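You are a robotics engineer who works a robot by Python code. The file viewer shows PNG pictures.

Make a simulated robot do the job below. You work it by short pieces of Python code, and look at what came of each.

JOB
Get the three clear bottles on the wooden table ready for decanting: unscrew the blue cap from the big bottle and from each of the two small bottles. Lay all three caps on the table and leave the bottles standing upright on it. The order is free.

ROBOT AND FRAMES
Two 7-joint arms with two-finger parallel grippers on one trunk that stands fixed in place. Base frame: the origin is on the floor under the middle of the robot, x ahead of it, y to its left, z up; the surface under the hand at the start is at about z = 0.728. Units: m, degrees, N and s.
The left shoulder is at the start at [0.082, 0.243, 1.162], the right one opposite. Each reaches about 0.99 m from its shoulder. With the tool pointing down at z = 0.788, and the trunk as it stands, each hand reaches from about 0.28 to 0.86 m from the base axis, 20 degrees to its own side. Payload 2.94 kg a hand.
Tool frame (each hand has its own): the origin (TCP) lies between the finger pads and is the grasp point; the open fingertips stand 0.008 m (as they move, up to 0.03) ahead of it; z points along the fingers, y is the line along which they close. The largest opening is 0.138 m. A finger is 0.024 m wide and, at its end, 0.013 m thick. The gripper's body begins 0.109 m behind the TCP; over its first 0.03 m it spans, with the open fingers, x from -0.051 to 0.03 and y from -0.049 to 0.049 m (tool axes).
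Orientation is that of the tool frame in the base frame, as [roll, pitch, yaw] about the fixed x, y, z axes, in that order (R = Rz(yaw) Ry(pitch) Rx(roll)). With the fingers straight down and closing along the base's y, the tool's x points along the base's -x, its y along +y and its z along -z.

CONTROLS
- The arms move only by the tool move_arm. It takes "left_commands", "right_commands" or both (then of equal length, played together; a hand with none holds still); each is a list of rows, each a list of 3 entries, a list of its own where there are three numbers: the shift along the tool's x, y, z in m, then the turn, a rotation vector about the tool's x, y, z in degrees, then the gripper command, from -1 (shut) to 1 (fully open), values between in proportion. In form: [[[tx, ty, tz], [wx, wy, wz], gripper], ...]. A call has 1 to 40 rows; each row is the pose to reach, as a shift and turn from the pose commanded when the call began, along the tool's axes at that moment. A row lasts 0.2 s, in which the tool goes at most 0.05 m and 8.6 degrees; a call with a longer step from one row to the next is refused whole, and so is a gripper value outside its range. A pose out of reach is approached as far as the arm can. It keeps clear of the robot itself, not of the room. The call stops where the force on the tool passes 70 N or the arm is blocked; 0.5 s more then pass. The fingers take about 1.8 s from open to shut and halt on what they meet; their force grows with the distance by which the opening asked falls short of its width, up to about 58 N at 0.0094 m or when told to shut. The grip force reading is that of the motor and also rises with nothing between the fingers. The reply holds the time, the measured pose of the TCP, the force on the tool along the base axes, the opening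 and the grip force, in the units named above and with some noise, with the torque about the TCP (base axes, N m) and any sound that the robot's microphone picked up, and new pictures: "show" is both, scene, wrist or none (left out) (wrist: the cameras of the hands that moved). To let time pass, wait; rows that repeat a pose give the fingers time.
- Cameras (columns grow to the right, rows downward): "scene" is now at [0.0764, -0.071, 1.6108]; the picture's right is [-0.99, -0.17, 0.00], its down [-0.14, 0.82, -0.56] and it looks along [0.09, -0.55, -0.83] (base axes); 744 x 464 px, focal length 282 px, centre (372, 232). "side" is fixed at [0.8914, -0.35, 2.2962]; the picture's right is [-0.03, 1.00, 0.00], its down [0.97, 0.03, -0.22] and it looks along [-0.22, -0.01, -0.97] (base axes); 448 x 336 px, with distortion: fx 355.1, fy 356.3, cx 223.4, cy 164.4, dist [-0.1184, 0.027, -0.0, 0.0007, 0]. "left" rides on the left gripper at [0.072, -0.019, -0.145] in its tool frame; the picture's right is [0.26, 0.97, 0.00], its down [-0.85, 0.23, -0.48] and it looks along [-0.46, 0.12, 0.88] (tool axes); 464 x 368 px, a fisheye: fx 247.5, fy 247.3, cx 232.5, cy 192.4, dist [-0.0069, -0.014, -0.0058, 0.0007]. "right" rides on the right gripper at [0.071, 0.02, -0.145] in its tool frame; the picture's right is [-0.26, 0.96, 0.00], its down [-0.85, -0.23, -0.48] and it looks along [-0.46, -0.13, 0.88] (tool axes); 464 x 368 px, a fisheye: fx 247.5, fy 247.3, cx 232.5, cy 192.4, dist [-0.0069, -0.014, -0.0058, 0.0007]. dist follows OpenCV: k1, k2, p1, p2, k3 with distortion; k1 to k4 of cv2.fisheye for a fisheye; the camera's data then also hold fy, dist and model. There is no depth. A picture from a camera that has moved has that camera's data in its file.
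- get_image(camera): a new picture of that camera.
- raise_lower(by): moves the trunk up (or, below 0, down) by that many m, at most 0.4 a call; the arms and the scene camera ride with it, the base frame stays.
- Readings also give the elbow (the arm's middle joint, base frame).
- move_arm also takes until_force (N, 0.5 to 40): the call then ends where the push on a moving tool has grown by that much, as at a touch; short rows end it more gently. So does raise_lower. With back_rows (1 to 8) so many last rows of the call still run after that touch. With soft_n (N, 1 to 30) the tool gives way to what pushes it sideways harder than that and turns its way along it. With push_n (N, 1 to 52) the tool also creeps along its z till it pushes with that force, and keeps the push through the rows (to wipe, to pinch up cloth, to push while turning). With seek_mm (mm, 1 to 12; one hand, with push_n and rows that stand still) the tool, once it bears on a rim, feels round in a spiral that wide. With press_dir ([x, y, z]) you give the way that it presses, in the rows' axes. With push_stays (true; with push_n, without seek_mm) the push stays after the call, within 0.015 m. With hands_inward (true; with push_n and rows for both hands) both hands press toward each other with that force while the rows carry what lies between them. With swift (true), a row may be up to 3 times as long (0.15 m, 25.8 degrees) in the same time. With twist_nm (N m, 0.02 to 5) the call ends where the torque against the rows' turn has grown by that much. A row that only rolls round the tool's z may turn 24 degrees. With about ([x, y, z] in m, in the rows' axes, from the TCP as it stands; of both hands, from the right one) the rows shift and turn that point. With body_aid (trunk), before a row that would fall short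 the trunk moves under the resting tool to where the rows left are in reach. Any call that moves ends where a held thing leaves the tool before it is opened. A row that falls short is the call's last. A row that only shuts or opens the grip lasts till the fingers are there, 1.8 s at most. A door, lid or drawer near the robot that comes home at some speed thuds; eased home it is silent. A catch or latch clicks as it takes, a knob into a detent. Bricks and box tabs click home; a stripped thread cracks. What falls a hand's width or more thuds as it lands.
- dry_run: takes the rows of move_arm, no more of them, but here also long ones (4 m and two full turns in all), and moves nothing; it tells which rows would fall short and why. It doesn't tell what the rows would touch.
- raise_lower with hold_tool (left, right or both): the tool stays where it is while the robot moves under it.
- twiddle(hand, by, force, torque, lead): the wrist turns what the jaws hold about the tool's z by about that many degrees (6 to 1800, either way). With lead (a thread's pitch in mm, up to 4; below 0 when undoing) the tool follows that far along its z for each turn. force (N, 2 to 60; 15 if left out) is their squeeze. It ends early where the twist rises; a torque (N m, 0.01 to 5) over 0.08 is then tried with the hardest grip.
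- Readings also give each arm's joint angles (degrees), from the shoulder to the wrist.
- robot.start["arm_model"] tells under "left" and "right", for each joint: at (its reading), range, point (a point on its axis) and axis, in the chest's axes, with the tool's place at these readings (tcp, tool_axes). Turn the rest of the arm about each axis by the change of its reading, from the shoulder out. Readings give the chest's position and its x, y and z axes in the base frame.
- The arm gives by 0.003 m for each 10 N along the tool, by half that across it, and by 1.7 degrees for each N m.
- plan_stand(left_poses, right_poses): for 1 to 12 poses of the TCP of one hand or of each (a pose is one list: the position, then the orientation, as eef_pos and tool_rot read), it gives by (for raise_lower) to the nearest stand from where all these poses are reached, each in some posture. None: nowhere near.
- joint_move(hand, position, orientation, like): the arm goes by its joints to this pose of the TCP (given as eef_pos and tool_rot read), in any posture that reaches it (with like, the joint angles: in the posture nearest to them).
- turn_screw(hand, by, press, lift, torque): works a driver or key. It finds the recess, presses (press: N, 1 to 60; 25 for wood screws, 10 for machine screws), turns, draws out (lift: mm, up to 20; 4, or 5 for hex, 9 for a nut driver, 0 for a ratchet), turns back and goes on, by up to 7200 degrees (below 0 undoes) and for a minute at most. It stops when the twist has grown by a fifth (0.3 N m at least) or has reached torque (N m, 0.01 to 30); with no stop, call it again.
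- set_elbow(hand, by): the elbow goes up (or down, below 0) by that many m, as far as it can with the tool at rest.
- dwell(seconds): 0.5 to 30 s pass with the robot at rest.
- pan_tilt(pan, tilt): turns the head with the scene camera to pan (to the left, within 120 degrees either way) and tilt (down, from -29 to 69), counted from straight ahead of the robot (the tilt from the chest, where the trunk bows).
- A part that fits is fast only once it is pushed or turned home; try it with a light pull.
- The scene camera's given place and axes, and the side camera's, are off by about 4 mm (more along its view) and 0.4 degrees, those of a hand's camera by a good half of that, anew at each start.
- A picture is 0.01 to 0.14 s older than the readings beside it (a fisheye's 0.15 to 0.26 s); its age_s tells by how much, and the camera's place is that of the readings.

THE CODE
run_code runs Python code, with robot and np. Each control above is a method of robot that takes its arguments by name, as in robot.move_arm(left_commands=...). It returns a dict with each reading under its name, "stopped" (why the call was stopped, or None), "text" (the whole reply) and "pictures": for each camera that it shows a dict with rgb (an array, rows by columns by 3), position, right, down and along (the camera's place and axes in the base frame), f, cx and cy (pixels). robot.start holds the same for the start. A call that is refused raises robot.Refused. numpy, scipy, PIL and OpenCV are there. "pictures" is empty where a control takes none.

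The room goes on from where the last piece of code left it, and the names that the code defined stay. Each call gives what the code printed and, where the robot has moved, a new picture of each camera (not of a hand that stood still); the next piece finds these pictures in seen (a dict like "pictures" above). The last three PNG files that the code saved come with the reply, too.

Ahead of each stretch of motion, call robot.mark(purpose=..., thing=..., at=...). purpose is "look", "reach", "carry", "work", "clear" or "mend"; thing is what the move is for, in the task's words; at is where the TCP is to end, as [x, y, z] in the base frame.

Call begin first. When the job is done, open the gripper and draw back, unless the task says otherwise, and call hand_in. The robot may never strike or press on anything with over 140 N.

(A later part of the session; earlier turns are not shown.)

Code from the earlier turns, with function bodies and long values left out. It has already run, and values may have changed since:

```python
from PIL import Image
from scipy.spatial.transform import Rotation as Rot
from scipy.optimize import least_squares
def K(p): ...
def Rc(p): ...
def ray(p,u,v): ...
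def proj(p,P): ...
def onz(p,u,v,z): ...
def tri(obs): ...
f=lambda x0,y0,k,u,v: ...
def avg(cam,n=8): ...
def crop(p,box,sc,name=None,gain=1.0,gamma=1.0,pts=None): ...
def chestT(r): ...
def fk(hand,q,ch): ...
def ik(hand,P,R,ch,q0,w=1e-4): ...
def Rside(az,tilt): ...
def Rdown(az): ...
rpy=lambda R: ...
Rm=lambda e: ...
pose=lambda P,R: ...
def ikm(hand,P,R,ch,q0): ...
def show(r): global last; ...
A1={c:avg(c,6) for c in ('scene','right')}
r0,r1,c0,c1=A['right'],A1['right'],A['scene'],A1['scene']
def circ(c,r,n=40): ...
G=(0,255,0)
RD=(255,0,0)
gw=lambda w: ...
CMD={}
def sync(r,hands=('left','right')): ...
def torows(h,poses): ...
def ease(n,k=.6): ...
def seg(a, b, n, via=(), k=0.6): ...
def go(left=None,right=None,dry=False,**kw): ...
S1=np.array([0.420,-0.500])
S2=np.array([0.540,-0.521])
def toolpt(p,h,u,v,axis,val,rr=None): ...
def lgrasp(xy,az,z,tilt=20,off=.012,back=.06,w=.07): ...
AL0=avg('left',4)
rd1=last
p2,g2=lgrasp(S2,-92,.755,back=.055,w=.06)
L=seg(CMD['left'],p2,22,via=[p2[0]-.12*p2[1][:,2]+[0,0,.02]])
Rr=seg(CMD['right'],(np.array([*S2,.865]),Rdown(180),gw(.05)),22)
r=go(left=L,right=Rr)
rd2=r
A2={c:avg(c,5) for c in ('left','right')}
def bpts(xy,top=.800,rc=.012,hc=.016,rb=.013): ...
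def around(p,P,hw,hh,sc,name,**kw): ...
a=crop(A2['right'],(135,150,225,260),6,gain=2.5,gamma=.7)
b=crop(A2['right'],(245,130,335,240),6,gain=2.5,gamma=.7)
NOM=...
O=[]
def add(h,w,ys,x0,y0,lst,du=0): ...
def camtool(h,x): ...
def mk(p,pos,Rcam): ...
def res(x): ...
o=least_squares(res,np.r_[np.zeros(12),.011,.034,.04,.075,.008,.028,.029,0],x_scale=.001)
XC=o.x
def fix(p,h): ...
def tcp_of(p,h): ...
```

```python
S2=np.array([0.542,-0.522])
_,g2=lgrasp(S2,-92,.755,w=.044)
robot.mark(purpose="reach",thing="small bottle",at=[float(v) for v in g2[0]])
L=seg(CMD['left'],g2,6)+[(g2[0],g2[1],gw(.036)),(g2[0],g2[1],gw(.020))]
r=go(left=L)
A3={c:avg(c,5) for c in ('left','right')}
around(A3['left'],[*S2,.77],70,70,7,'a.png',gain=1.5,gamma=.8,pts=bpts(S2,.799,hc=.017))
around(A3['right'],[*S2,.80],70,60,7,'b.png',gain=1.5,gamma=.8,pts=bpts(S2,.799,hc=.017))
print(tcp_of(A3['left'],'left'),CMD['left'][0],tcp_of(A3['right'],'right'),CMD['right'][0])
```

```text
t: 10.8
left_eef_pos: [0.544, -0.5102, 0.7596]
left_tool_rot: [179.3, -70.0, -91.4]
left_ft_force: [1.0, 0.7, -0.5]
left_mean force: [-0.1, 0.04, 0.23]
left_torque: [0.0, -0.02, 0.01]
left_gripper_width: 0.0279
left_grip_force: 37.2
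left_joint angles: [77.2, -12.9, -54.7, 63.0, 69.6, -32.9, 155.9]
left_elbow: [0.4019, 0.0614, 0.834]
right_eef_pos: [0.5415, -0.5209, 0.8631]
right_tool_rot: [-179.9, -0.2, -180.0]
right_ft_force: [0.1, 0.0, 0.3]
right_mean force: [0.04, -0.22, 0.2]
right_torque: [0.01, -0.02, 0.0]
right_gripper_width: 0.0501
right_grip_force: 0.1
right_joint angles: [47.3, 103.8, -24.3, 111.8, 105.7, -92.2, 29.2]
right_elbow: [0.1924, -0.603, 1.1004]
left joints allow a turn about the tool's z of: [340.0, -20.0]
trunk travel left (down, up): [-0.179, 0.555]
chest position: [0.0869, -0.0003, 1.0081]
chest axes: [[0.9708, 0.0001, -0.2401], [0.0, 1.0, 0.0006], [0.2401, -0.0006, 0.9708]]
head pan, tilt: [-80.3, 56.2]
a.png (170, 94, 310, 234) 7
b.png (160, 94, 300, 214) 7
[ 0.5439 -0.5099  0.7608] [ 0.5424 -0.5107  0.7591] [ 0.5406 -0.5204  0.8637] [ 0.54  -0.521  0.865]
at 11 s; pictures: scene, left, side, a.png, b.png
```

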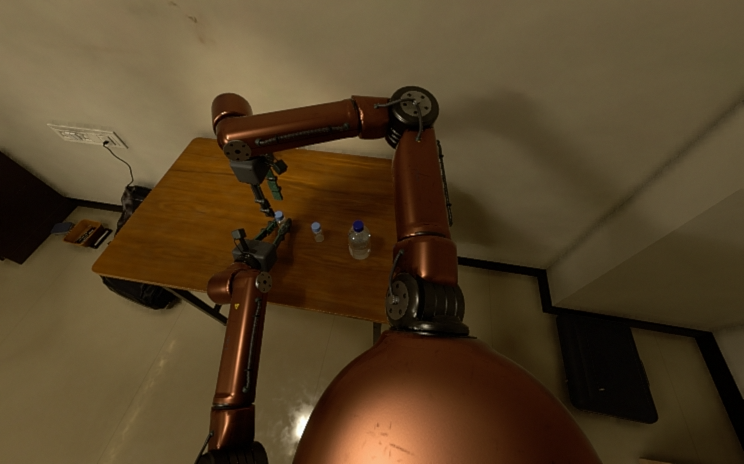

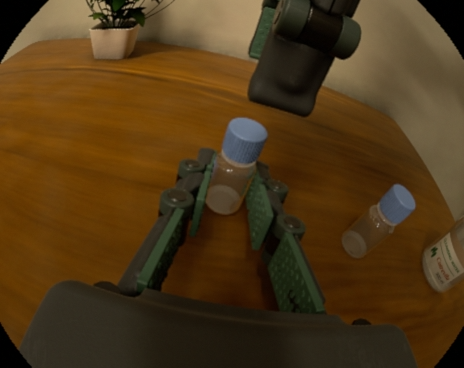

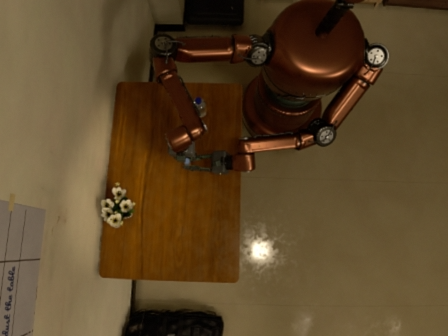

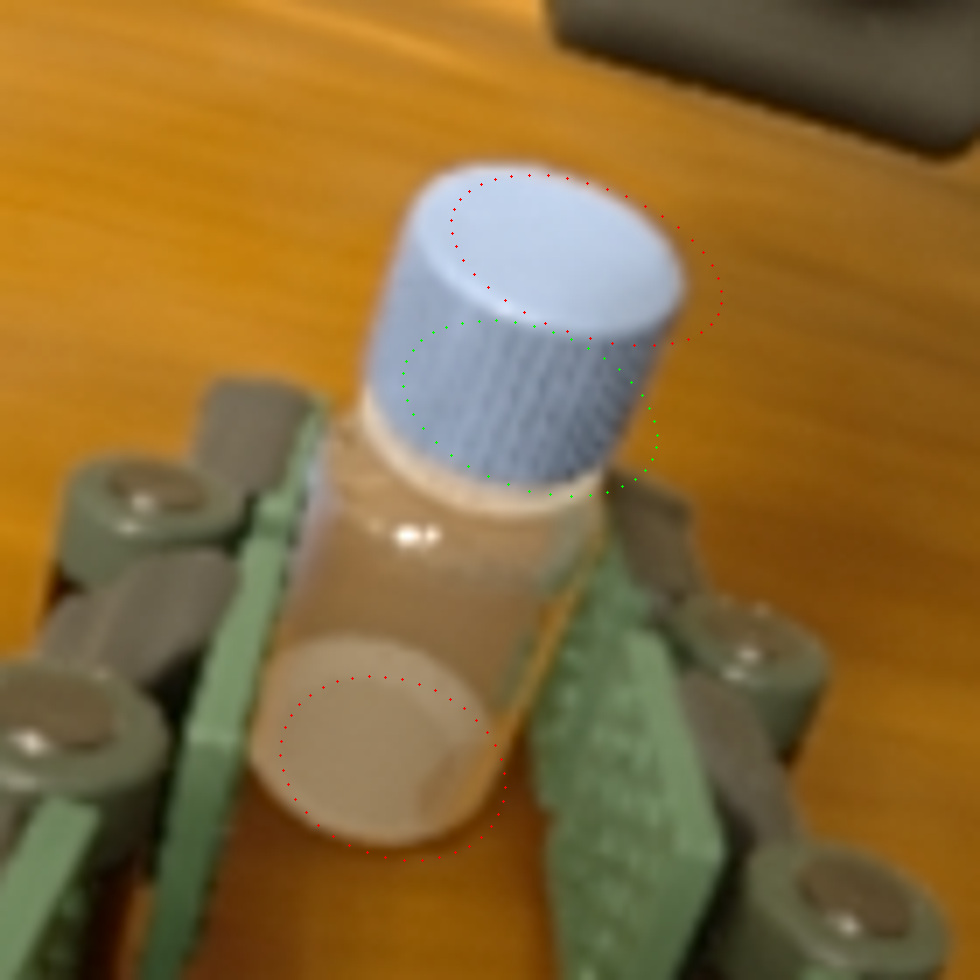

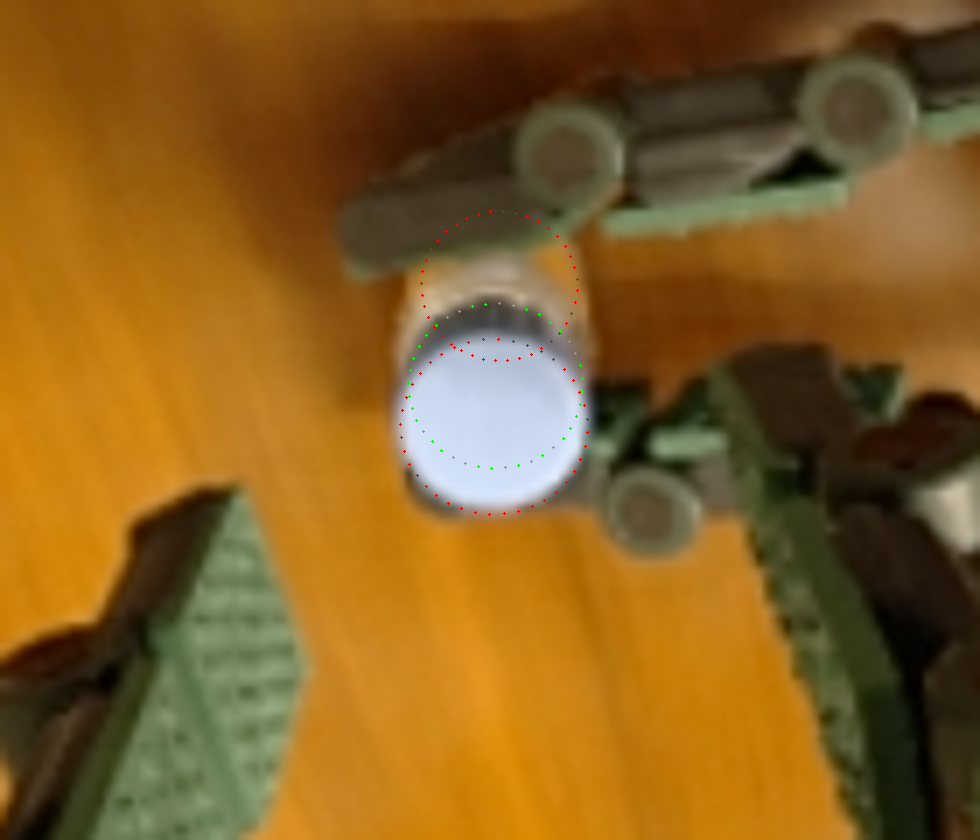

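```python
T=(np.array([.5412,-.522,.816]),Rdown(180),gw(.036))
robot.mark(purpose="reach",thing="blue cap of the small bottle",at=[float(v) for v in T[0]])
r=go(right=seg(CMD['right'],T,6))
A4={c:avg(c,4) for c in ('left','right')}
around(A4['left'],[*S2,.785],70,70,7,'a.png',gain=1.8,gamma=.7)
around(A4['right'],[*S2,.80],70,60,7,'b.png',gain=1.8,gamma=.7)
print(tcp_of(A4['left'],'left'),CMD['left'][0],tcp_of(A4['right'],'right'),CMD['right'][0])
```

```text
t: 13.2
left_eef_pos: [0.5427, -0.5092, 0.7611]
left_tool_rot: [179.3, -70.0, -91.4]
left_ft_force: [-0.2, -0.1, 0.2]
left_torque: [0.03, 0.0, -0.01]
left_gripper_width: 0.0279
left_grip_force: 36.5
left_joint angles: [77.2, -12.9, -54.7, 63.1, 69.4, -33.0, 156.1]
left_elbow: [0.4019, 0.0614, 0.834]
right_eef_pos: [0.5425, -0.5197, 0.8155]
right_tool_rot: [179.9, 0.2, 180.0]
right_ft_force: [0.0, -0.7, -0.2]
right_torque: [-0.01, 0.0, 0.01]
right_gripper_width: 0.0356
right_grip_force: 0.0
right_joint angles: [42.9, 103.1, -26.6, 113.5, 102.4, -85.7, 29.4]
right_elbow: [0.1912, -0.6047, 1.09]
right joints allow a turn about the tool's z of: [140.0, -200.0]
trunk travel left (down, up): [-0.179, 0.555]
chest position: [0.0869, -0.0003, 1.0081]
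chest axes: [[0.9708, 0.0001, -0.2401], [0.0, 1.0, 0.0006], [0.2401, -0.0005, 0.9708]]
head pan, tilt: [-80.3, 56.2]
a.png (175, 78, 315, 218) 7
b.png (160, 116, 300, 236) 7
[ 0.5433 -0.5105  0.761 ] [ 0.5424 -0.5107  0.7591] [ 0.5411 -0.5214  0.8161] [ 0.5412 -0.522   0.816 ]
at 13 s; pictures: scene, right, side, a.png, b.png
```

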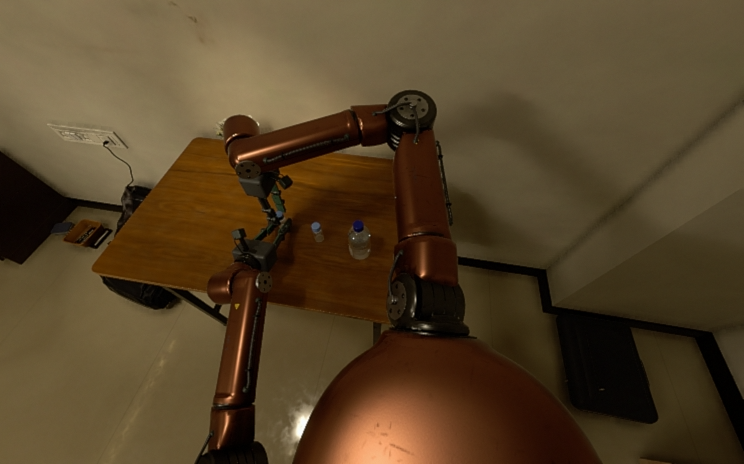

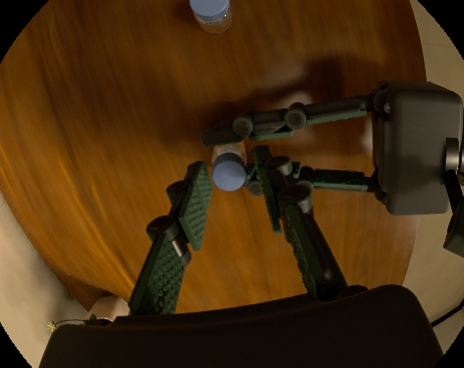

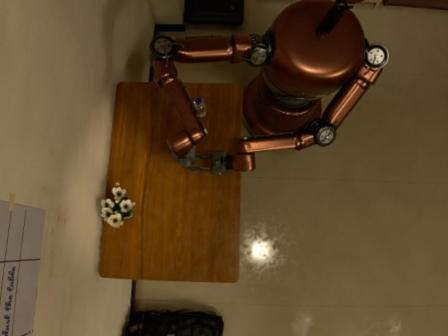

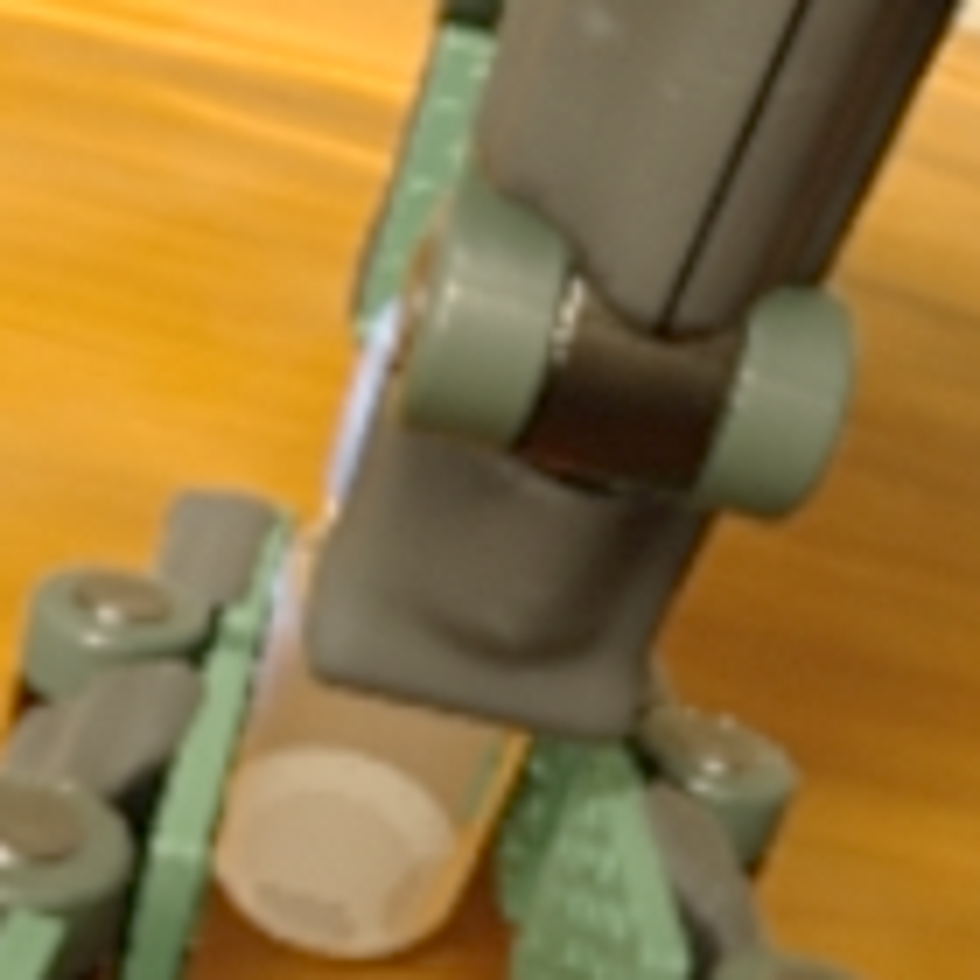

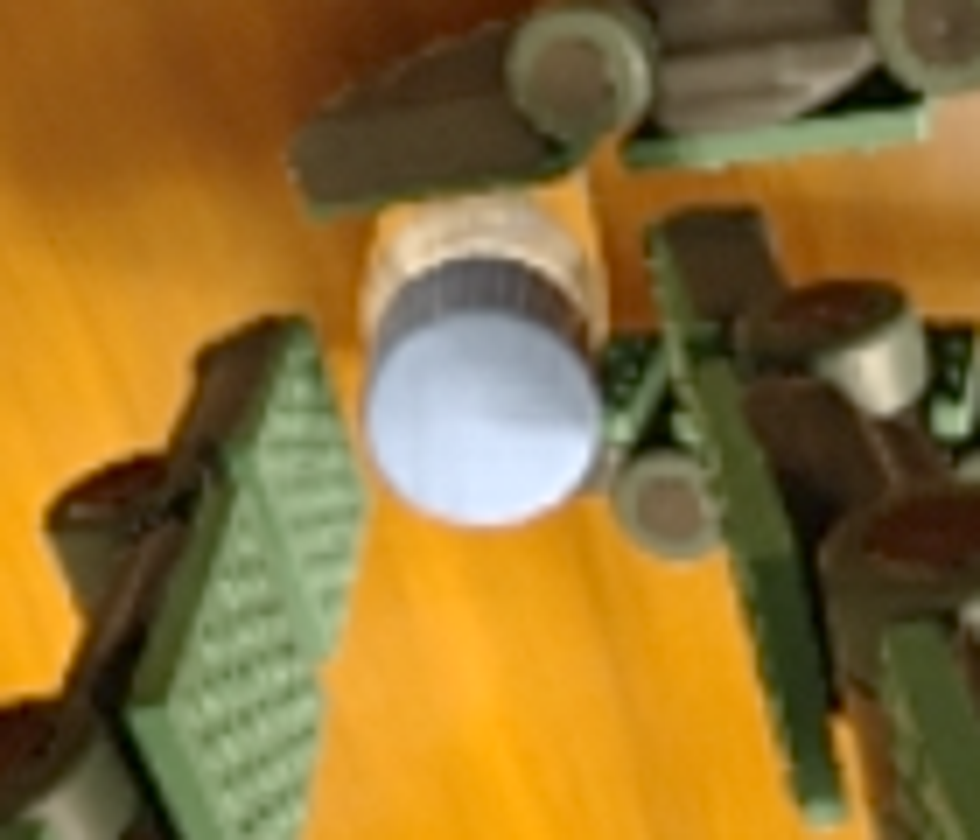

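```python
T=(np.array([.5415,-.523,.816]),Rdown(180),gw(.030))
robot.mark(purpose="work",thing="blue cap of the small bottle",at=[float(v) for v in T[0]])
r=go(right=[T,(T[0],T[1],gw(.019))])
r=robot.twiddle(hand='right',by=-900,force=30,torque=1.0,lead=-3); show(r)
```

```text
t: 14.0
left_eef_pos: [0.5428, -0.5087, 0.7613]
left_tool_rot: [179.3, -70.0, -91.4]
left_ft_force: [-0.5, 2.4, 1.4]
left_torque: [-0.06, 0.03, 0.02]
left_gripper_width: 0.0279
left_grip_force: 36.8
left_joint angles: [77.1, -12.8, -54.7, 63.3, 69.3, -33.0, 156.1]
left_elbow: [0.4006, 0.0589, 0.8298]
right_eef_pos: [0.5438, -0.5222, 0.8156]
right_tool_rot: [179.9, 0.2, 180.0]
right_ft_force: [0.4, -1.9, 0.3]
right_torque: [-0.02, 0.0, -0.04]
right_gripper_width: 0.024
right_grip_force: 24.9
right_joint angles: [42.8, 103.0, -26.6, 113.3, 102.3, -85.8, 29.2]
right_elbow: [0.1912, -0.6047, 1.09]
right joints allow a turn about the tool's z of: [140.0, -200.0]
trunk travel left (down, up): [-0.179, 0.555]
chest position: [0.0869, -0.0003, 1.0081]
chest axes: [[0.9708, 0.0001, -0.24], [0.0, 1.0, 0.0006], [0.24, -0.0006, 0.9708]]
head pan, tilt: [-80.3, 56.2]
t: 39.8
left_eef_pos: [0.5418, -0.5109, 0.7645]
left_tool_rot: [179.3, -70.0, -91.4]
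left_ft_force: [0.2, -0.7, -1.4]
left_torque: [-0.01, -0.02, -0.03]
left_gripper_width: 0.0279
left_grip_force: 36.7
left_joint angles: [77.4, -12.9, -54.5, 63.3, 69.1, -33.2, 156.4]
left_elbow: [0.4019, 0.0552, 0.8327]
right_eef_pos: [0.5421, -0.5246, 0.8244]
right_tool_rot: [180.0, 0.5, -0.3]
right_ft_force: [-0.9, 0.1, 0.1]
right_torque: [0.0, 0.01, 0.03]
right_gripper_width: 0.0237
right_grip_force: 58.1
right_joint angles: [32.9, 97.4, -10.9, 111.9, 99.5, -94.0, -149.7]
right_elbow: [0.2008, -0.6134, 1.0541]
trunk travel left (down, up): [-0.179, 0.555]
chest position: [0.0869, -0.0003, 1.0081]
chest axes: [[0.9708, 0.0002, -0.2401], [0.0, 1.0, 0.0006], [0.2401, -0.0006, 0.9708]]
head pan, tilt: [-80.3, 56.2]
fingers rolled: -540.0
strokes: 4
stopped: it has come off its thread and is still held
at 40 s; pictures: scene, right, side
```

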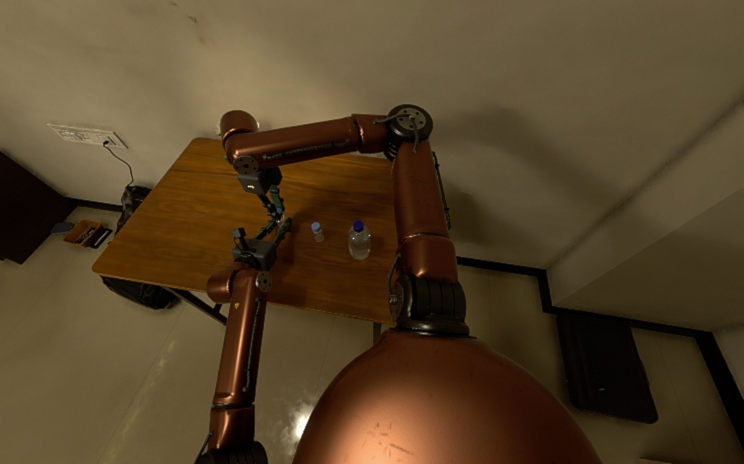

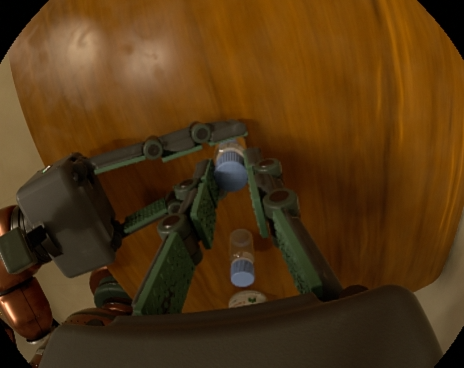

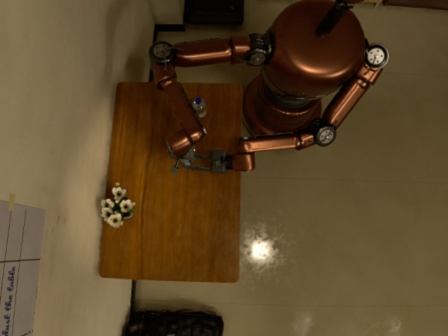

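```python
def est(r,h):
    p,R,_=fk(h,np.array(r[h+'_joint angles']),chestT(r))
    return (p+np.array(r[h+'_eef_pos']))/2
print(est(last,'left'),est(last,'right'),tcp_of(seen['right'],'right'))
CMD['right']=(np.array([.5415,-.523,.8245]),Rdown(0),-1.0)
T=(CMD['right'][0]+[0,0,.024],Rdown(0),-1.0)
robot.mark(purpose="carry",thing="blue cap of the small bottle",at=[.54,-.60,.763])
r=go(right=seg(CMD['right'],T,4),until_force=6)
A5={c:avg(c,3) for c in ('left','right')}
around(A5['left'],[*S2,.785],80,90,5,'a.png',gain=1.8,gamma=.7)
around(A5['right'],[*S2,.82],70,60,7,'b.png',gain=1.8,gamma=.7)
print(tcp_of(A5['left'],'left'),est(r,'left'),CMD['left'][0],tcp_of(A5['right'],'right'),est(r,'right'),CMD['right'][0])
```

```text
[ 0.5422 -0.5102  0.7645] [ 0.542  -0.5241  0.8247] [ 0.5433 -0.521   0.8233]
t: 41.2
left_eef_pos: [0.5417, -0.5108, 0.7647]
left_tool_rot: [179.3, -70.0, -91.4]
left_ft_force: [-0.8, 1.4, -0.5]
left_torque: [0.02, 0.02, -0.03]
left_gripper_width: 0.0279
left_grip_force: 36.4
left_joint angles: [77.4, -12.9, -54.5, 63.3, 69.1, -33.2, 156.4]
left_elbow: [0.4019, 0.0552, 0.8327]
right_eef_pos: [0.5418, -0.5241, 0.849]
right_tool_rot: [-179.9, 0.5, -0.3]
right_ft_force: [-0.1, 0.7, 0.5]
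right_torque: [0.02, 0.0, -0.03]
right_gripper_width: 0.0243
right_grip_force: 9.1
right_joint angles: [35.3, 98.0, -10.1, 111.1, 101.4, -96.7, -149.7]
right_elbow: [0.1973, -0.6107, 1.0623]
right joints allow a turn about the tool's z of: [320.0, -20.0]
trunk travel left (down, up): [-0.179, 0.555]
chest position: [0.0868, -0.0003, 1.0081]
chest axes: [[0.9708, 0.0001, -0.2399], [0.0, 1.0, 0.0006], [0.2399, -0.0006, 0.9708]]
head pan, tilt: [-80.3, 56.2]
a.png (162, 64, 322, 244) 5
b.png (159, 108, 299, 228) 7
[ 0.5424 -0.5124  0.7654] [ 0.5421 -0.5102  0.7647] [ 0.5424 -0.5107  0.7591] [ 0.5421 -0.5228  0.8491] [ 0.5418 -0.5234  0.849 ] [ 0.5415 -0.523   0.8485]
at 41 s; pictures: scene, right, side, a.png, b.png
```

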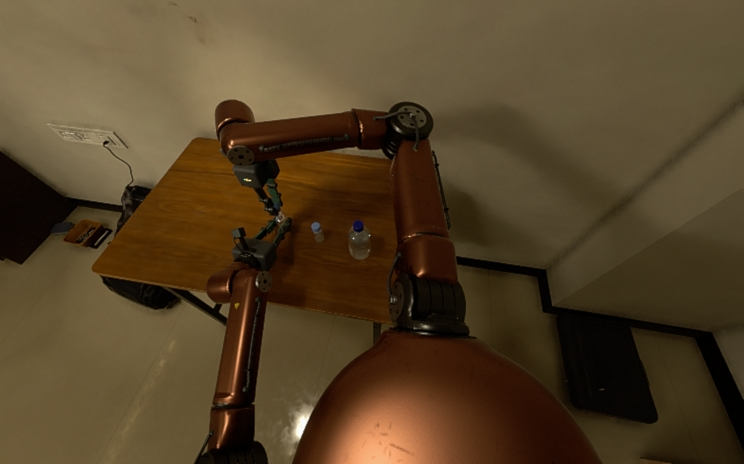

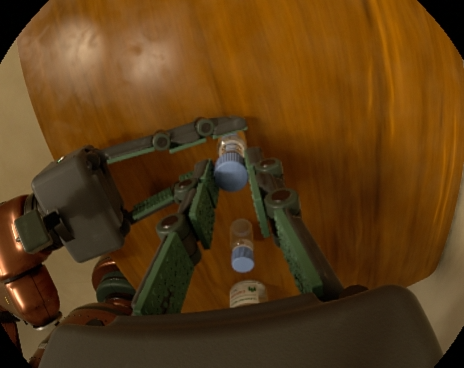

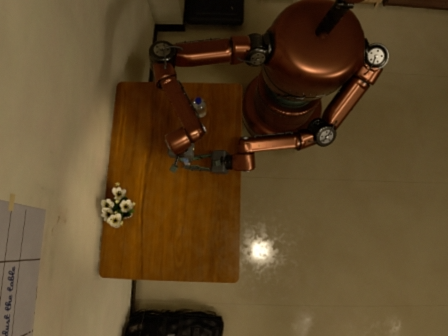

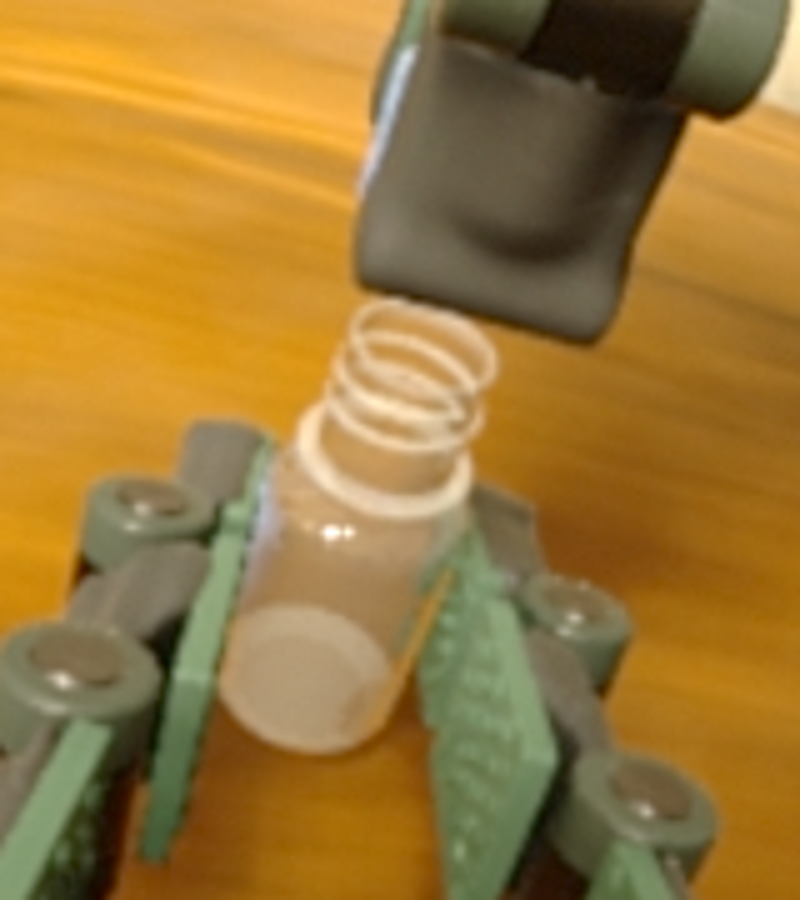

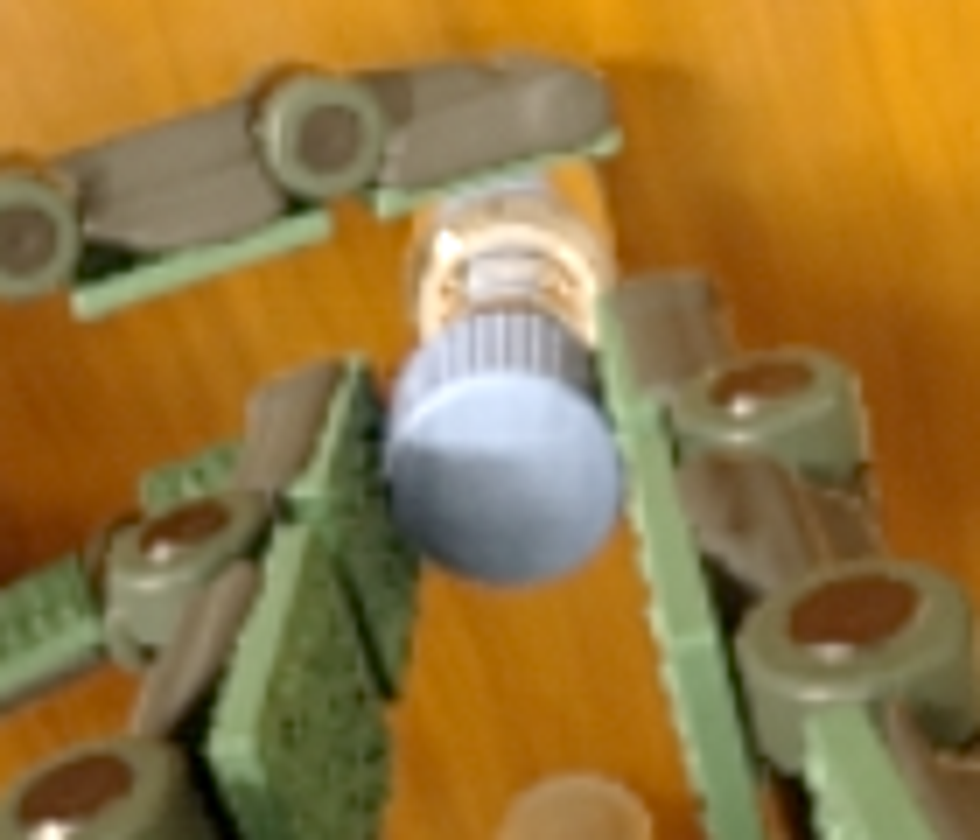

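```python
C2=np.array([.535,-.610])
T=(np.array([*C2,.773]),Rdown(-90),-1.0)
Rr=seg(CMD['right'],T,14,via=[[.538,-.575,.86],[*C2,.85]])
CMD['left']=(np.array([.5422,-.5107,.7648]),CMD['left'][1],CMD['left'][2])
L=seg(CMD['left'],(CMD['left'][0]-[0,0,.0042],CMD['left'][1],CMD['left'][2]),14)
robot.mark(purpose="carry",thing="blue cap of the small bottle",at=[*map(float,C2),.762])
r=go(left=L,right=Rr)
T=(np.array([*C2,.755]),Rdown(-90),-1.0)
r=go(right=seg(CMD['right'],T,9,k=0),until_force=2.5)
print(est(r,'left'),est(r,'right'))
```

```text
t: 44.5
left_eef_pos: [0.5426, -0.5097, 0.7593]
left_tool_rot: [179.5, -70.1, -91.4]
left_ft_force: [0.6, -0.5, 2.0]
left_torque: [-0.05, -0.05, -0.01]
left_gripper_width: 0.0279
left_grip_force: 36.8
left_joint angles: [77.1, -13.0, -54.6, 62.9, 69.5, -33.0, 155.7]
left_elbow: [0.4023, 0.0584, 0.8305]
right_eef_pos: [0.5357, -0.6085, 0.7718]
right_tool_rot: [179.8, 0.0, -90.2]
right_ft_force: [0.1, 0.2, 0.5]
right_torque: [0.0, 0.02, -0.02]
right_gripper_width: 0.0234
right_grip_force: 57.3
right_joint angles: [23.9, 101.5, -14.9, 102.2, 99.7, -82.4, -73.6]
right_elbow: [0.1776, -0.6122, 1.0751]
left joints allow a turn about the tool's z of: [340.0, -20.0]
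right joints allow a turn about the tool's z of: [240.0, -100.0]
trunk travel left (down, up): [-0.179, 0.555]
chest position: [0.0868, -0.0003, 1.0081]
chest axes: [[0.9708, 0.0002, -0.24], [0.0, 1.0, 0.0006], [0.24, -0.0006, 0.9708]]
head pan, tilt: [-80.3, 56.2]
t: 46.9
left_eef_pos: [0.5424, -0.5097, 0.7593]
left_tool_rot: [179.4, -70.0, -91.4]
left_ft_force: [-0.2, 0.2, 1.8]
left_torque: [-0.03, 0.01, 0.01]
left_gripper_width: 0.0279
left_grip_force: 36.8
left_joint angles: [77.1, -13.0, -54.6, 62.9, 69.5, -33.0, 155.6]
left_elbow: [0.4033, 0.0559, 0.8326]
right_eef_pos: [0.5337, -0.6113, 0.7591]
right_tool_rot: [179.8, -0.2, -90.1]
right_ft_force: [0.0, -0.2, 0.6]
right_torque: [0.0, -0.01, 0.01]
right_gripper_width: 0.0234
right_grip_force: 57.5
right_joint angles: [23.0, 100.7, -15.4, 102.3, 98.6, -81.1, -73.7]
right_elbow: [0.1786, -0.6112, 1.066]
right joints allow a turn about the tool's z of: [240.0, -100.0]
trunk travel left (down, up): [-0.179, 0.555]
chest position: [0.0867, -0.0002, 1.0081]
chest axes: [[0.9708, 0.0001, -0.2399], [0.0, 1.0, 0.0005], [0.2399, -0.0005, 0.9708]]
head pan, tilt: [-80.3, 56.2]
stopped in row 9 (right hand): the force on the tool changed by as much as was asked; the commanded pose now lies on the row's line, as far along as the tool got
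STOPPED stopped in row 9 (right hand): the force on the tool changed by as much as was asked; the commanded pose now lies on the row's line, as far along as the tool got
[ 0.5424 -0.5094  0.7596] [ 0.5341 -0.611   0.7592]
at 47 s; pictures: scene, right, left, side
```

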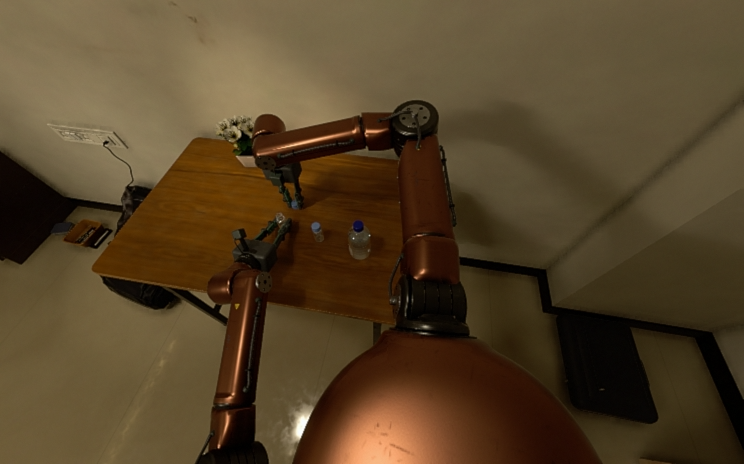

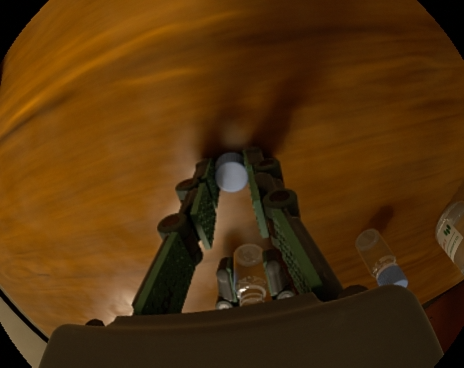

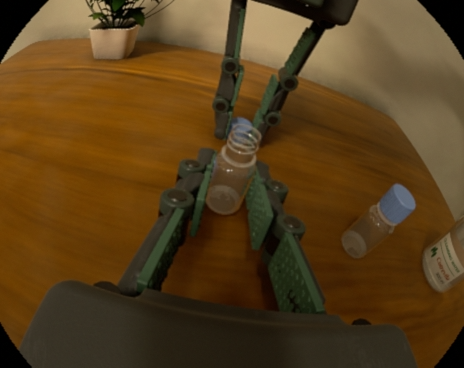

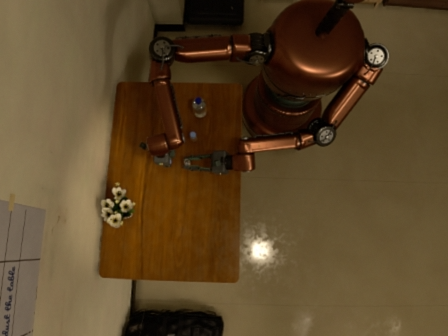

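```python
CMD['right']=(np.array([*C2,.759]),Rdown(-90),-1.0)
A6={c:avg(c,3) for c in ('left','right')}
ims=[]
for p in (A6['left'],A2['right'],A5['right'],A2['left']):
    u,v=proj(p,[*S1,.77])[0]; box=(int(u-45),int(v-45),int(u+45),int(v+45)); print(box)
    ims.append(crop(p,box,6,gain=1.5,gamma=.8,pts=bpts(S1,.799,hc=.017,rb=.014)))
Image.fromarray(np.vstack([np.hstack(ims[:2]),np.hstack(ims[2:])])).save('a.png')
```

```text
(339, 177, 429, 267)
(171, -23, 261, 66)
(195, 201, 285, 291)
(312, 141, 402, 231)
Traceback (most recent call last):
  File "code21", line 8, in <module>
    Image.fromarray(np.vstack([np.hstack(ims[:2]),np.hstack(ims[2:])])).save('a.png')
                               ~~~~~~~~~^^^^^^^^^
ValueError: all the input array dimensions except for the concatenation axis must match exactly, but along dimension 0, the array at index 0 has size 540 and the array at index 1 has size 534
at 47 s; pictures: none, as the robot has not moved
```

```python
def tiles(ps,P,hw,sc,name,**kw):
    ims=[]
    for p in ps:
        u,v=proj(p,P)[0]; u=int(u);v=int(v); box=(u-hw,v-hw,u+hw,v+hw); print(box)
        ims.append(crop(p,box,sc,**kw))
    a=np.hstack(ims) if len(ims)<4 else np.vstack([np.hstack(ims[:2]),np.hstack(ims[2:])])
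    Image.fromarray(a).save(name)
tiles((A6['left'],A2['right'],A5['right'],A2['left']),[*S1,.77],45,6,'a.png',gain=1.5,gamma=.8,pts=bpts(S1,.799,hc=.017,rb=.014))
```

```text
(339, 177, 429, 267)
(171, -24, 261, 66)
(195, 201, 285, 291)
(312, 141, 402, 231)
at 47 s; pictures: a.png
```

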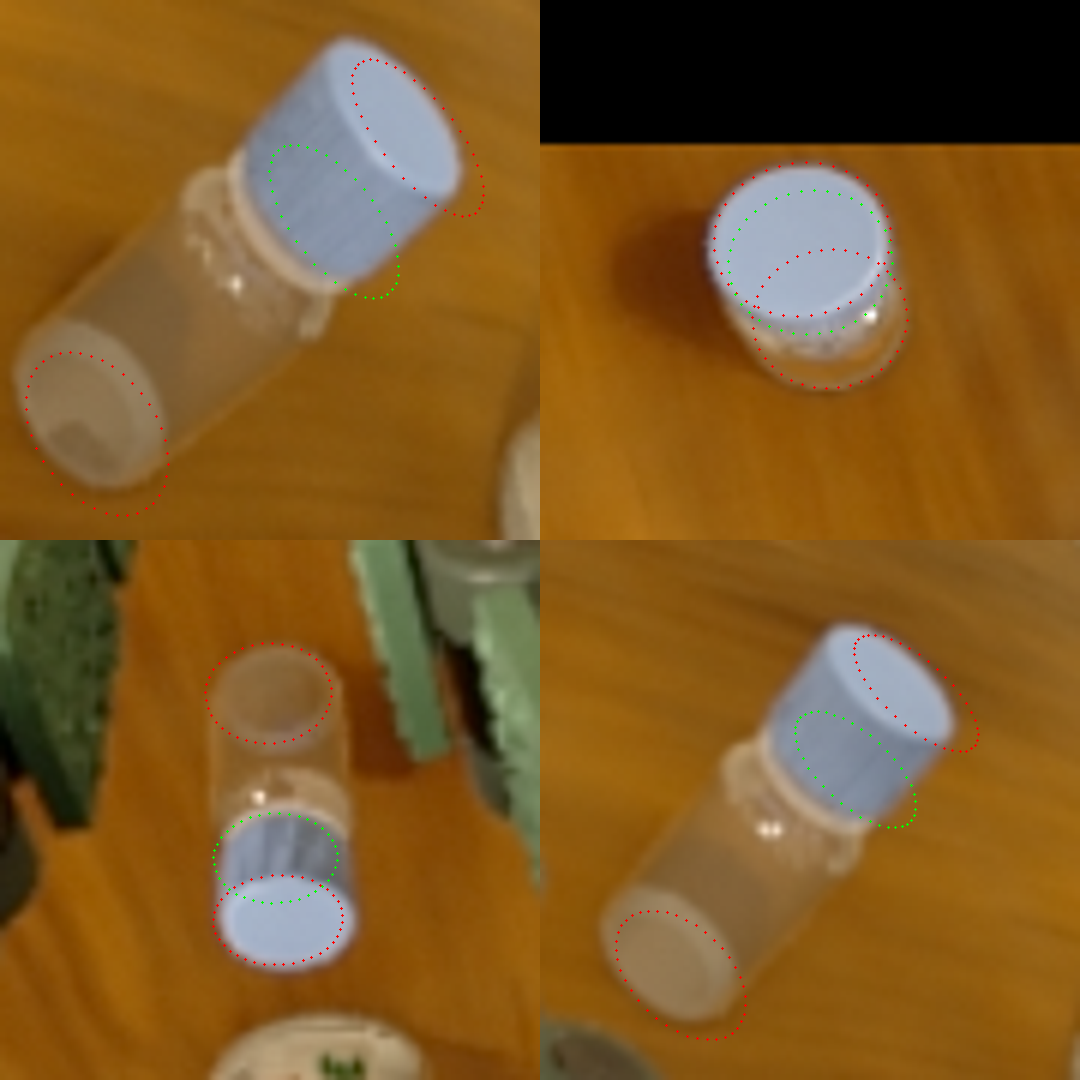

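```python
ob=[(A6['left'],'left',*f(339,177,6,393,120)),(A2['right'],'right',*f(171,-24,6,797-540,241)),(A5['right'],'right',*f(195,201,6,287,922-540)),(A2['left'],'left',*f(312,141,6,890-540,684-540))]
print(tri([(p,u,v) for p,h,u,v in ob])); print(tri([(fix(p,h),u,v) for p,h,u,v in ob]))
S1=np.array([.4212,-.5018])
p1,g1=lgrasp(S1,-101,.755,back=.05,w=.06)
Pl,Rl,_=CMD['left']; Pr,Rr0,_=CMD['right']
a=(Pl,Rl,gw(.055))
L=[(Pl,Rl,gw(.055))]+seg(a,p1,18,via=[Pl-.07*Rl[:,2],Pl-.12*Rl[:,2],p1[0]-.05*p1[1][:,2]])
a=(Pr,Rr0,gw(.042))
Rr=[a]+seg(a,(np.array([*S1,.865]),Rdown(180),gw(.046)),18,via=[Pr+[0,0,.07],Pr+[0,0,.15],[*S1,.90]])
go(left=L+seg(p1,g1,4),right=Rr+[Rr[-1]]*4,dry=True)
for (P,R,g),(Q,_,_) in list(zip(L,Rr)): print(P,P+R@[0,0,.03],Q)
```

```text
(array([ 0.4214, -0.5021,  0.7979]), [array([1.5, 1. ]), array([-1.2,  1.8]), array([-0.1, -2.1]), array([2. , 0.2])])
(array([ 0.42  , -0.5014,  0.7989]), [array([0.1, 0.3]), array([-0.4,  1. ]), array([0. , 0.4]), array([0.6, 0.4])])
every row is in reach
[ 0.5422 -0.5107  0.7606] [ 0.5412 -0.5389  0.7503] [ 0.535 -0.61   0.759]
[ 0.5424 -0.5035  0.7632] [ 0.5413 -0.5317  0.7529] [ 0.535  -0.61    0.7668]
[ 0.5427 -0.4941  0.7666] [ 0.5414 -0.5223  0.7564] [ 0.5349 -0.6099  0.7774]
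[ 0.5426 -0.483   0.7706] [ 0.5412 -0.5112  0.7604] [ 0.5344 -0.6095  0.7903]
[ 0.5419 -0.471   0.7749] [ 0.5402 -0.4991  0.7647] [ 0.5332 -0.6083  0.8051]
[ 0.5401 -0.4586  0.7793] [ 0.5381 -0.4867  0.769 ] [ 0.5307 -0.6059  0.8208]
[ 0.5365 -0.4467  0.7833] [ 0.5342 -0.4748  0.773 ] [ 0.5264 -0.6018  0.8365]
[ 0.5307 -0.4359  0.7868] [ 0.5281 -0.464   0.7765] [ 0.5198 -0.5956  0.8513]
[ 0.5226 -0.4268  0.7894] [ 0.5197 -0.4548  0.7792] [ 0.5108 -0.587   0.8642]
[ 0.5122 -0.4198  0.7911] [ 0.509  -0.4478  0.7809] [ 0.4994 -0.5762  0.8746]
[ 0.4999 -0.4154  0.7918] [ 0.4964 -0.4433  0.7815] [ 0.4864 -0.5637  0.882 ]
[ 0.4867 -0.4135  0.7915] [ 0.4828 -0.4414  0.7812] [ 0.4724 -0.5505  0.8863]
[ 0.4733 -0.4141  0.7902] [ 0.4692 -0.442   0.78  ] [ 0.4586 -0.5374  0.8875]
[ 0.4609 -0.417   0.7882] [ 0.4565 -0.4449  0.778 ] [ 0.4461 -0.5255  0.8861]
[ 0.4504 -0.4217  0.7858] [ 0.4458 -0.4495  0.7755] [ 0.4359 -0.5158  0.8828]
[ 0.4423 -0.4275  0.7831] [ 0.4374 -0.4553  0.7728] [ 0.4284 -0.5087  0.8783]
[ 0.4369 -0.4338  0.7804] [ 0.4318 -0.4615  0.7702] [ 0.4238 -0.5043  0.8734]
[ 0.4337 -0.4397  0.778 ] [ 0.4285 -0.4674  0.7678] [ 0.4217 -0.5023  0.8687]
[ 0.4323 -0.4446  0.7762] [ 0.4269 -0.4723  0.7659] [ 0.4212 -0.5018  0.865 ]
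at 47 s; pictures: scene, side
```

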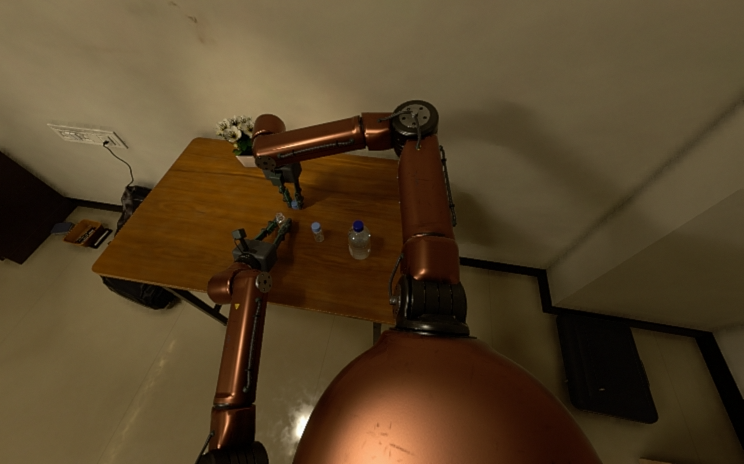

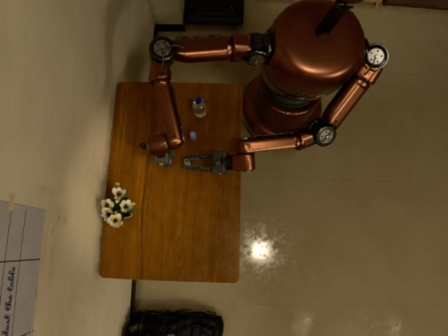

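```python
robot.mark(purpose="clear",thing="small bottle and its cap",at=[float(v) for v in Pr])
r=go(left=L[:1],right=Rr[:1])
assert r['left_gripper_width']>.045 and r['right_gripper_width']>.036
robot.mark(purpose="reach",thing="second small bottle",at=[float(v) for v in g1[0]])
r=go(left=L[1:],right=Rr[1:])
A7={c:avg(c,3) for c in ('left','right')}
S1=np.array([.420,-.5014])
tiles((fix(A7['left'],'left'),fix(A7['right'],'right')),[*S1,.775],45,6,'a.png',gain=1.5,gamma=.8,pts=bpts(S1,.799,hc=.017,rb=.014))
for h in ('left','right'): print(h,tcp_of(A7[h],h),est(r,h),CMD[h][0])
```

```text
t: 47.9
left_eef_pos: [0.5427, -0.5094, 0.759]
left_tool_rot: [179.2, -70.1, -91.2]
left_ft_force: [0.3, -0.7, 0.4]
left_mean force: [-0.05, 0.11, 0.41]
left_torque: [0.0, -0.03, 0.03]
left_gripper_width: 0.0553
left_grip_force: 0.0
left_joint angles: [77.1, -13.0, -54.5, 62.9, 69.5, -33.1, 155.6]
left_elbow: [0.4033, 0.0559, 0.8326]
right_eef_pos: [0.5335, -0.6107, 0.7571]
right_tool_rot: [179.3, 0.0, -90.2]
right_ft_force: [-0.4, 0.7, 1.5]
right_mean force: [-0.47, 0.09, 1.01]
right_torque: [0.01, -0.03, -0.02]
right_gripper_width: 0.0416
right_grip_force: 0.1
right_joint angles: [23.8, 100.0, -15.7, 102.1, 98.2, -82.3, -73.6]
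right_elbow: [0.1797, -0.613, 1.0623]
left joints allow a turn about the tool's z of: [330.0, -20.0]
right joints allow a turn about the tool's z of: [240.0, -100.0]
trunk travel left (down, up): [-0.179, 0.555]
chest position: [0.0868, -0.0002, 1.0081]
chest axes: [[0.9708, 0.0001, -0.24], [0.0, 1.0, 0.0005], [0.24, -0.0005, 0.9708]]
head pan, tilt: [-80.3, 56.2]
t: 52.0
left_eef_pos: [0.4328, -0.4448, 0.775]
left_tool_rot: [179.5, -70.1, -100.2]
left_ft_force: [-0.4, 0.9, 0.8]
left_torque: [-0.06, 0.02, 0.03]
left_gripper_width: 0.0586
left_grip_force: 0.0
left_joint angles: [60.7, -7.7, -53.7, 91.6, 57.8, -48.8, 161.0]
left_elbow: [0.369, 0.114, 0.7527]
right_eef_pos: [0.4201, -0.5012, 0.865]
right_tool_rot: [-179.7, -0.5, 179.8]
right_ft_force: [-0.1, 0.5, 0.6]
right_torque: [0.01, 0.02, 0.01]
right_gripper_width: 0.0445
right_grip_force: 0.1
right_joint angles: [43.1, 135.3, -35.5, 131.3, 123.3, -66.1, 21.6]
right_elbow: [0.0884, -0.5286, 1.249]
left joints allow a turn about the tool's z of: [360.0, -20.0]
right joints allow a turn about the tool's z of: [160.0, -200.0]
trunk travel left (down, up): [-0.179, 0.555]
chest position: [0.0855, -0.0005, 1.0088]
chest axes: [[0.9708, 0.0001, -0.2399], [0.0, 1.0, 0.0006], [0.2399, -0.0005, 0.9708]]
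head pan, tilt: [-80.3, 56.2]
(193, 94, 283, 184)
(186, 100, 276, 190)
left [ 0.4328 -0.4453  0.7765] [ 0.4323 -0.4444  0.7757] [ 0.4323 -0.4446  0.7762]
right [ 0.4195 -0.5009  0.8664] [ 0.4195 -0.5008  0.8656] [ 0.4212 -0.5018  0.865 ]
at 52 s; pictures: scene, right, left, side, a.png
```

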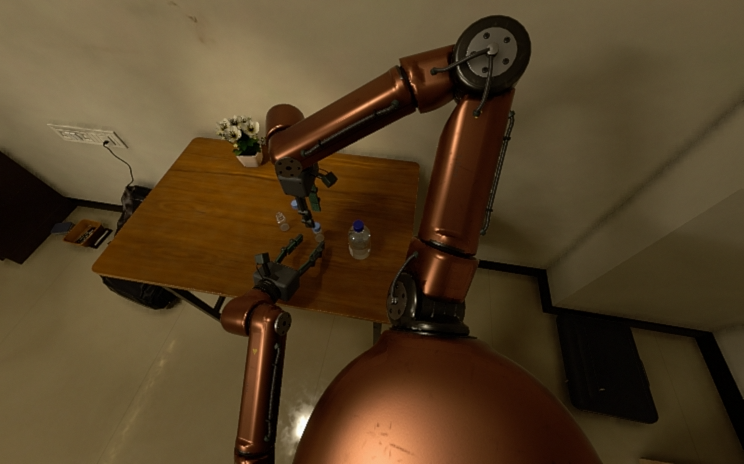

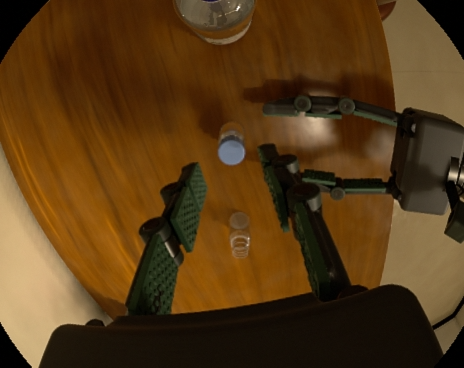

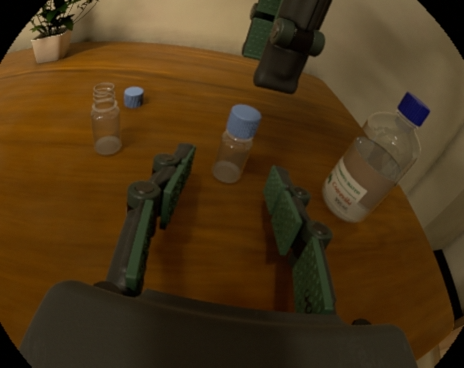

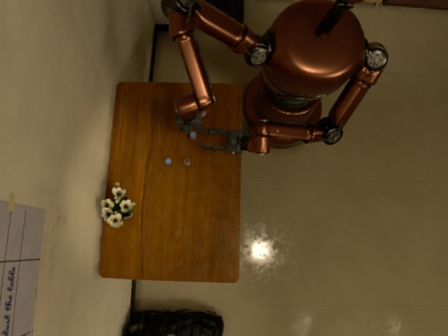

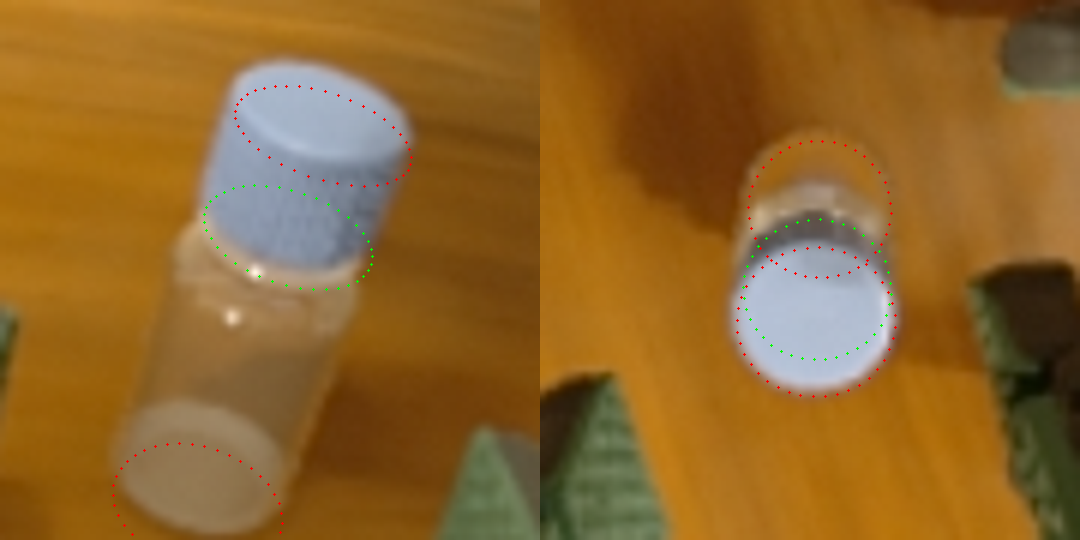

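```python
for nm,p,X,uv in (('A2',A2['left'],[.5414,-.5217,.7995],f(166,69,7,535,298)),('A3',A3['left'],[.5414,-.5217,.7995],f(170,94,7,548,250)),('A7',A7['left'],[*S1,.7995],f(193,94,6,323,110)),('seen',seen['left'],[*S1,.7995],f(193,94,6,323,110))):
    Rt=Rc(p).T@NOM['left'][1]
    print(nm,rpy(Rt),tcp_of(p,'left'),Rt.T@(X-tcp_of(p,'left')),proj(fix(p,'left'),X),proj(p,X),uv)
print(tri([(fix(A7['left'],'left'),*f(193,94,6,323,110)),(fix(A7['right'],'right'),*f(186,100,6,814-540,317))]))
```

```text
A2 [-179.964692093398, -70.2061759997175, -92.0791960698857] [ 0.542 -0.458  0.778] [ 0.0418 -0.0016  0.0526] [[242.0173 111.912 ]] [[244.8359 110.7497]] (241.92857142857144, 111.07142857142857)
A3 [179.52494583783513, -70.17122566952139, -91.49982766462055] [ 0.5439 -0.5099  0.7608] [ 0.0405  0.0022 -0.002 ] [[251.0815 129.8844]] [[254.7949 129.813 ]] (247.78571428571428, 129.21428571428572)
A7 [179.61841802351884, -70.19722845456532, -100.52351337632008] [ 0.4328 -0.4453  0.7765] [0.0411 0.0021 0.0463] [[246.6425 115.2059]] [[249.5816 114.1679]] (246.33333333333334, 111.83333333333333)
seen [179.61841802351884, -70.19722845456532, -100.52351337632008] [ 0.4328 -0.4453  0.7765] [0.0411 0.0021 0.0463] [[246.6425 115.2059]] [[249.5816 114.1679]] (246.33333333333334, 111.83333333333333)
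(array([ 0.4195, -0.5018,  0.8014]), [array([1.5, 1.2]), array([-0.3,  1.5])])
at 52 s; pictures: none, as the robot has not moved
```

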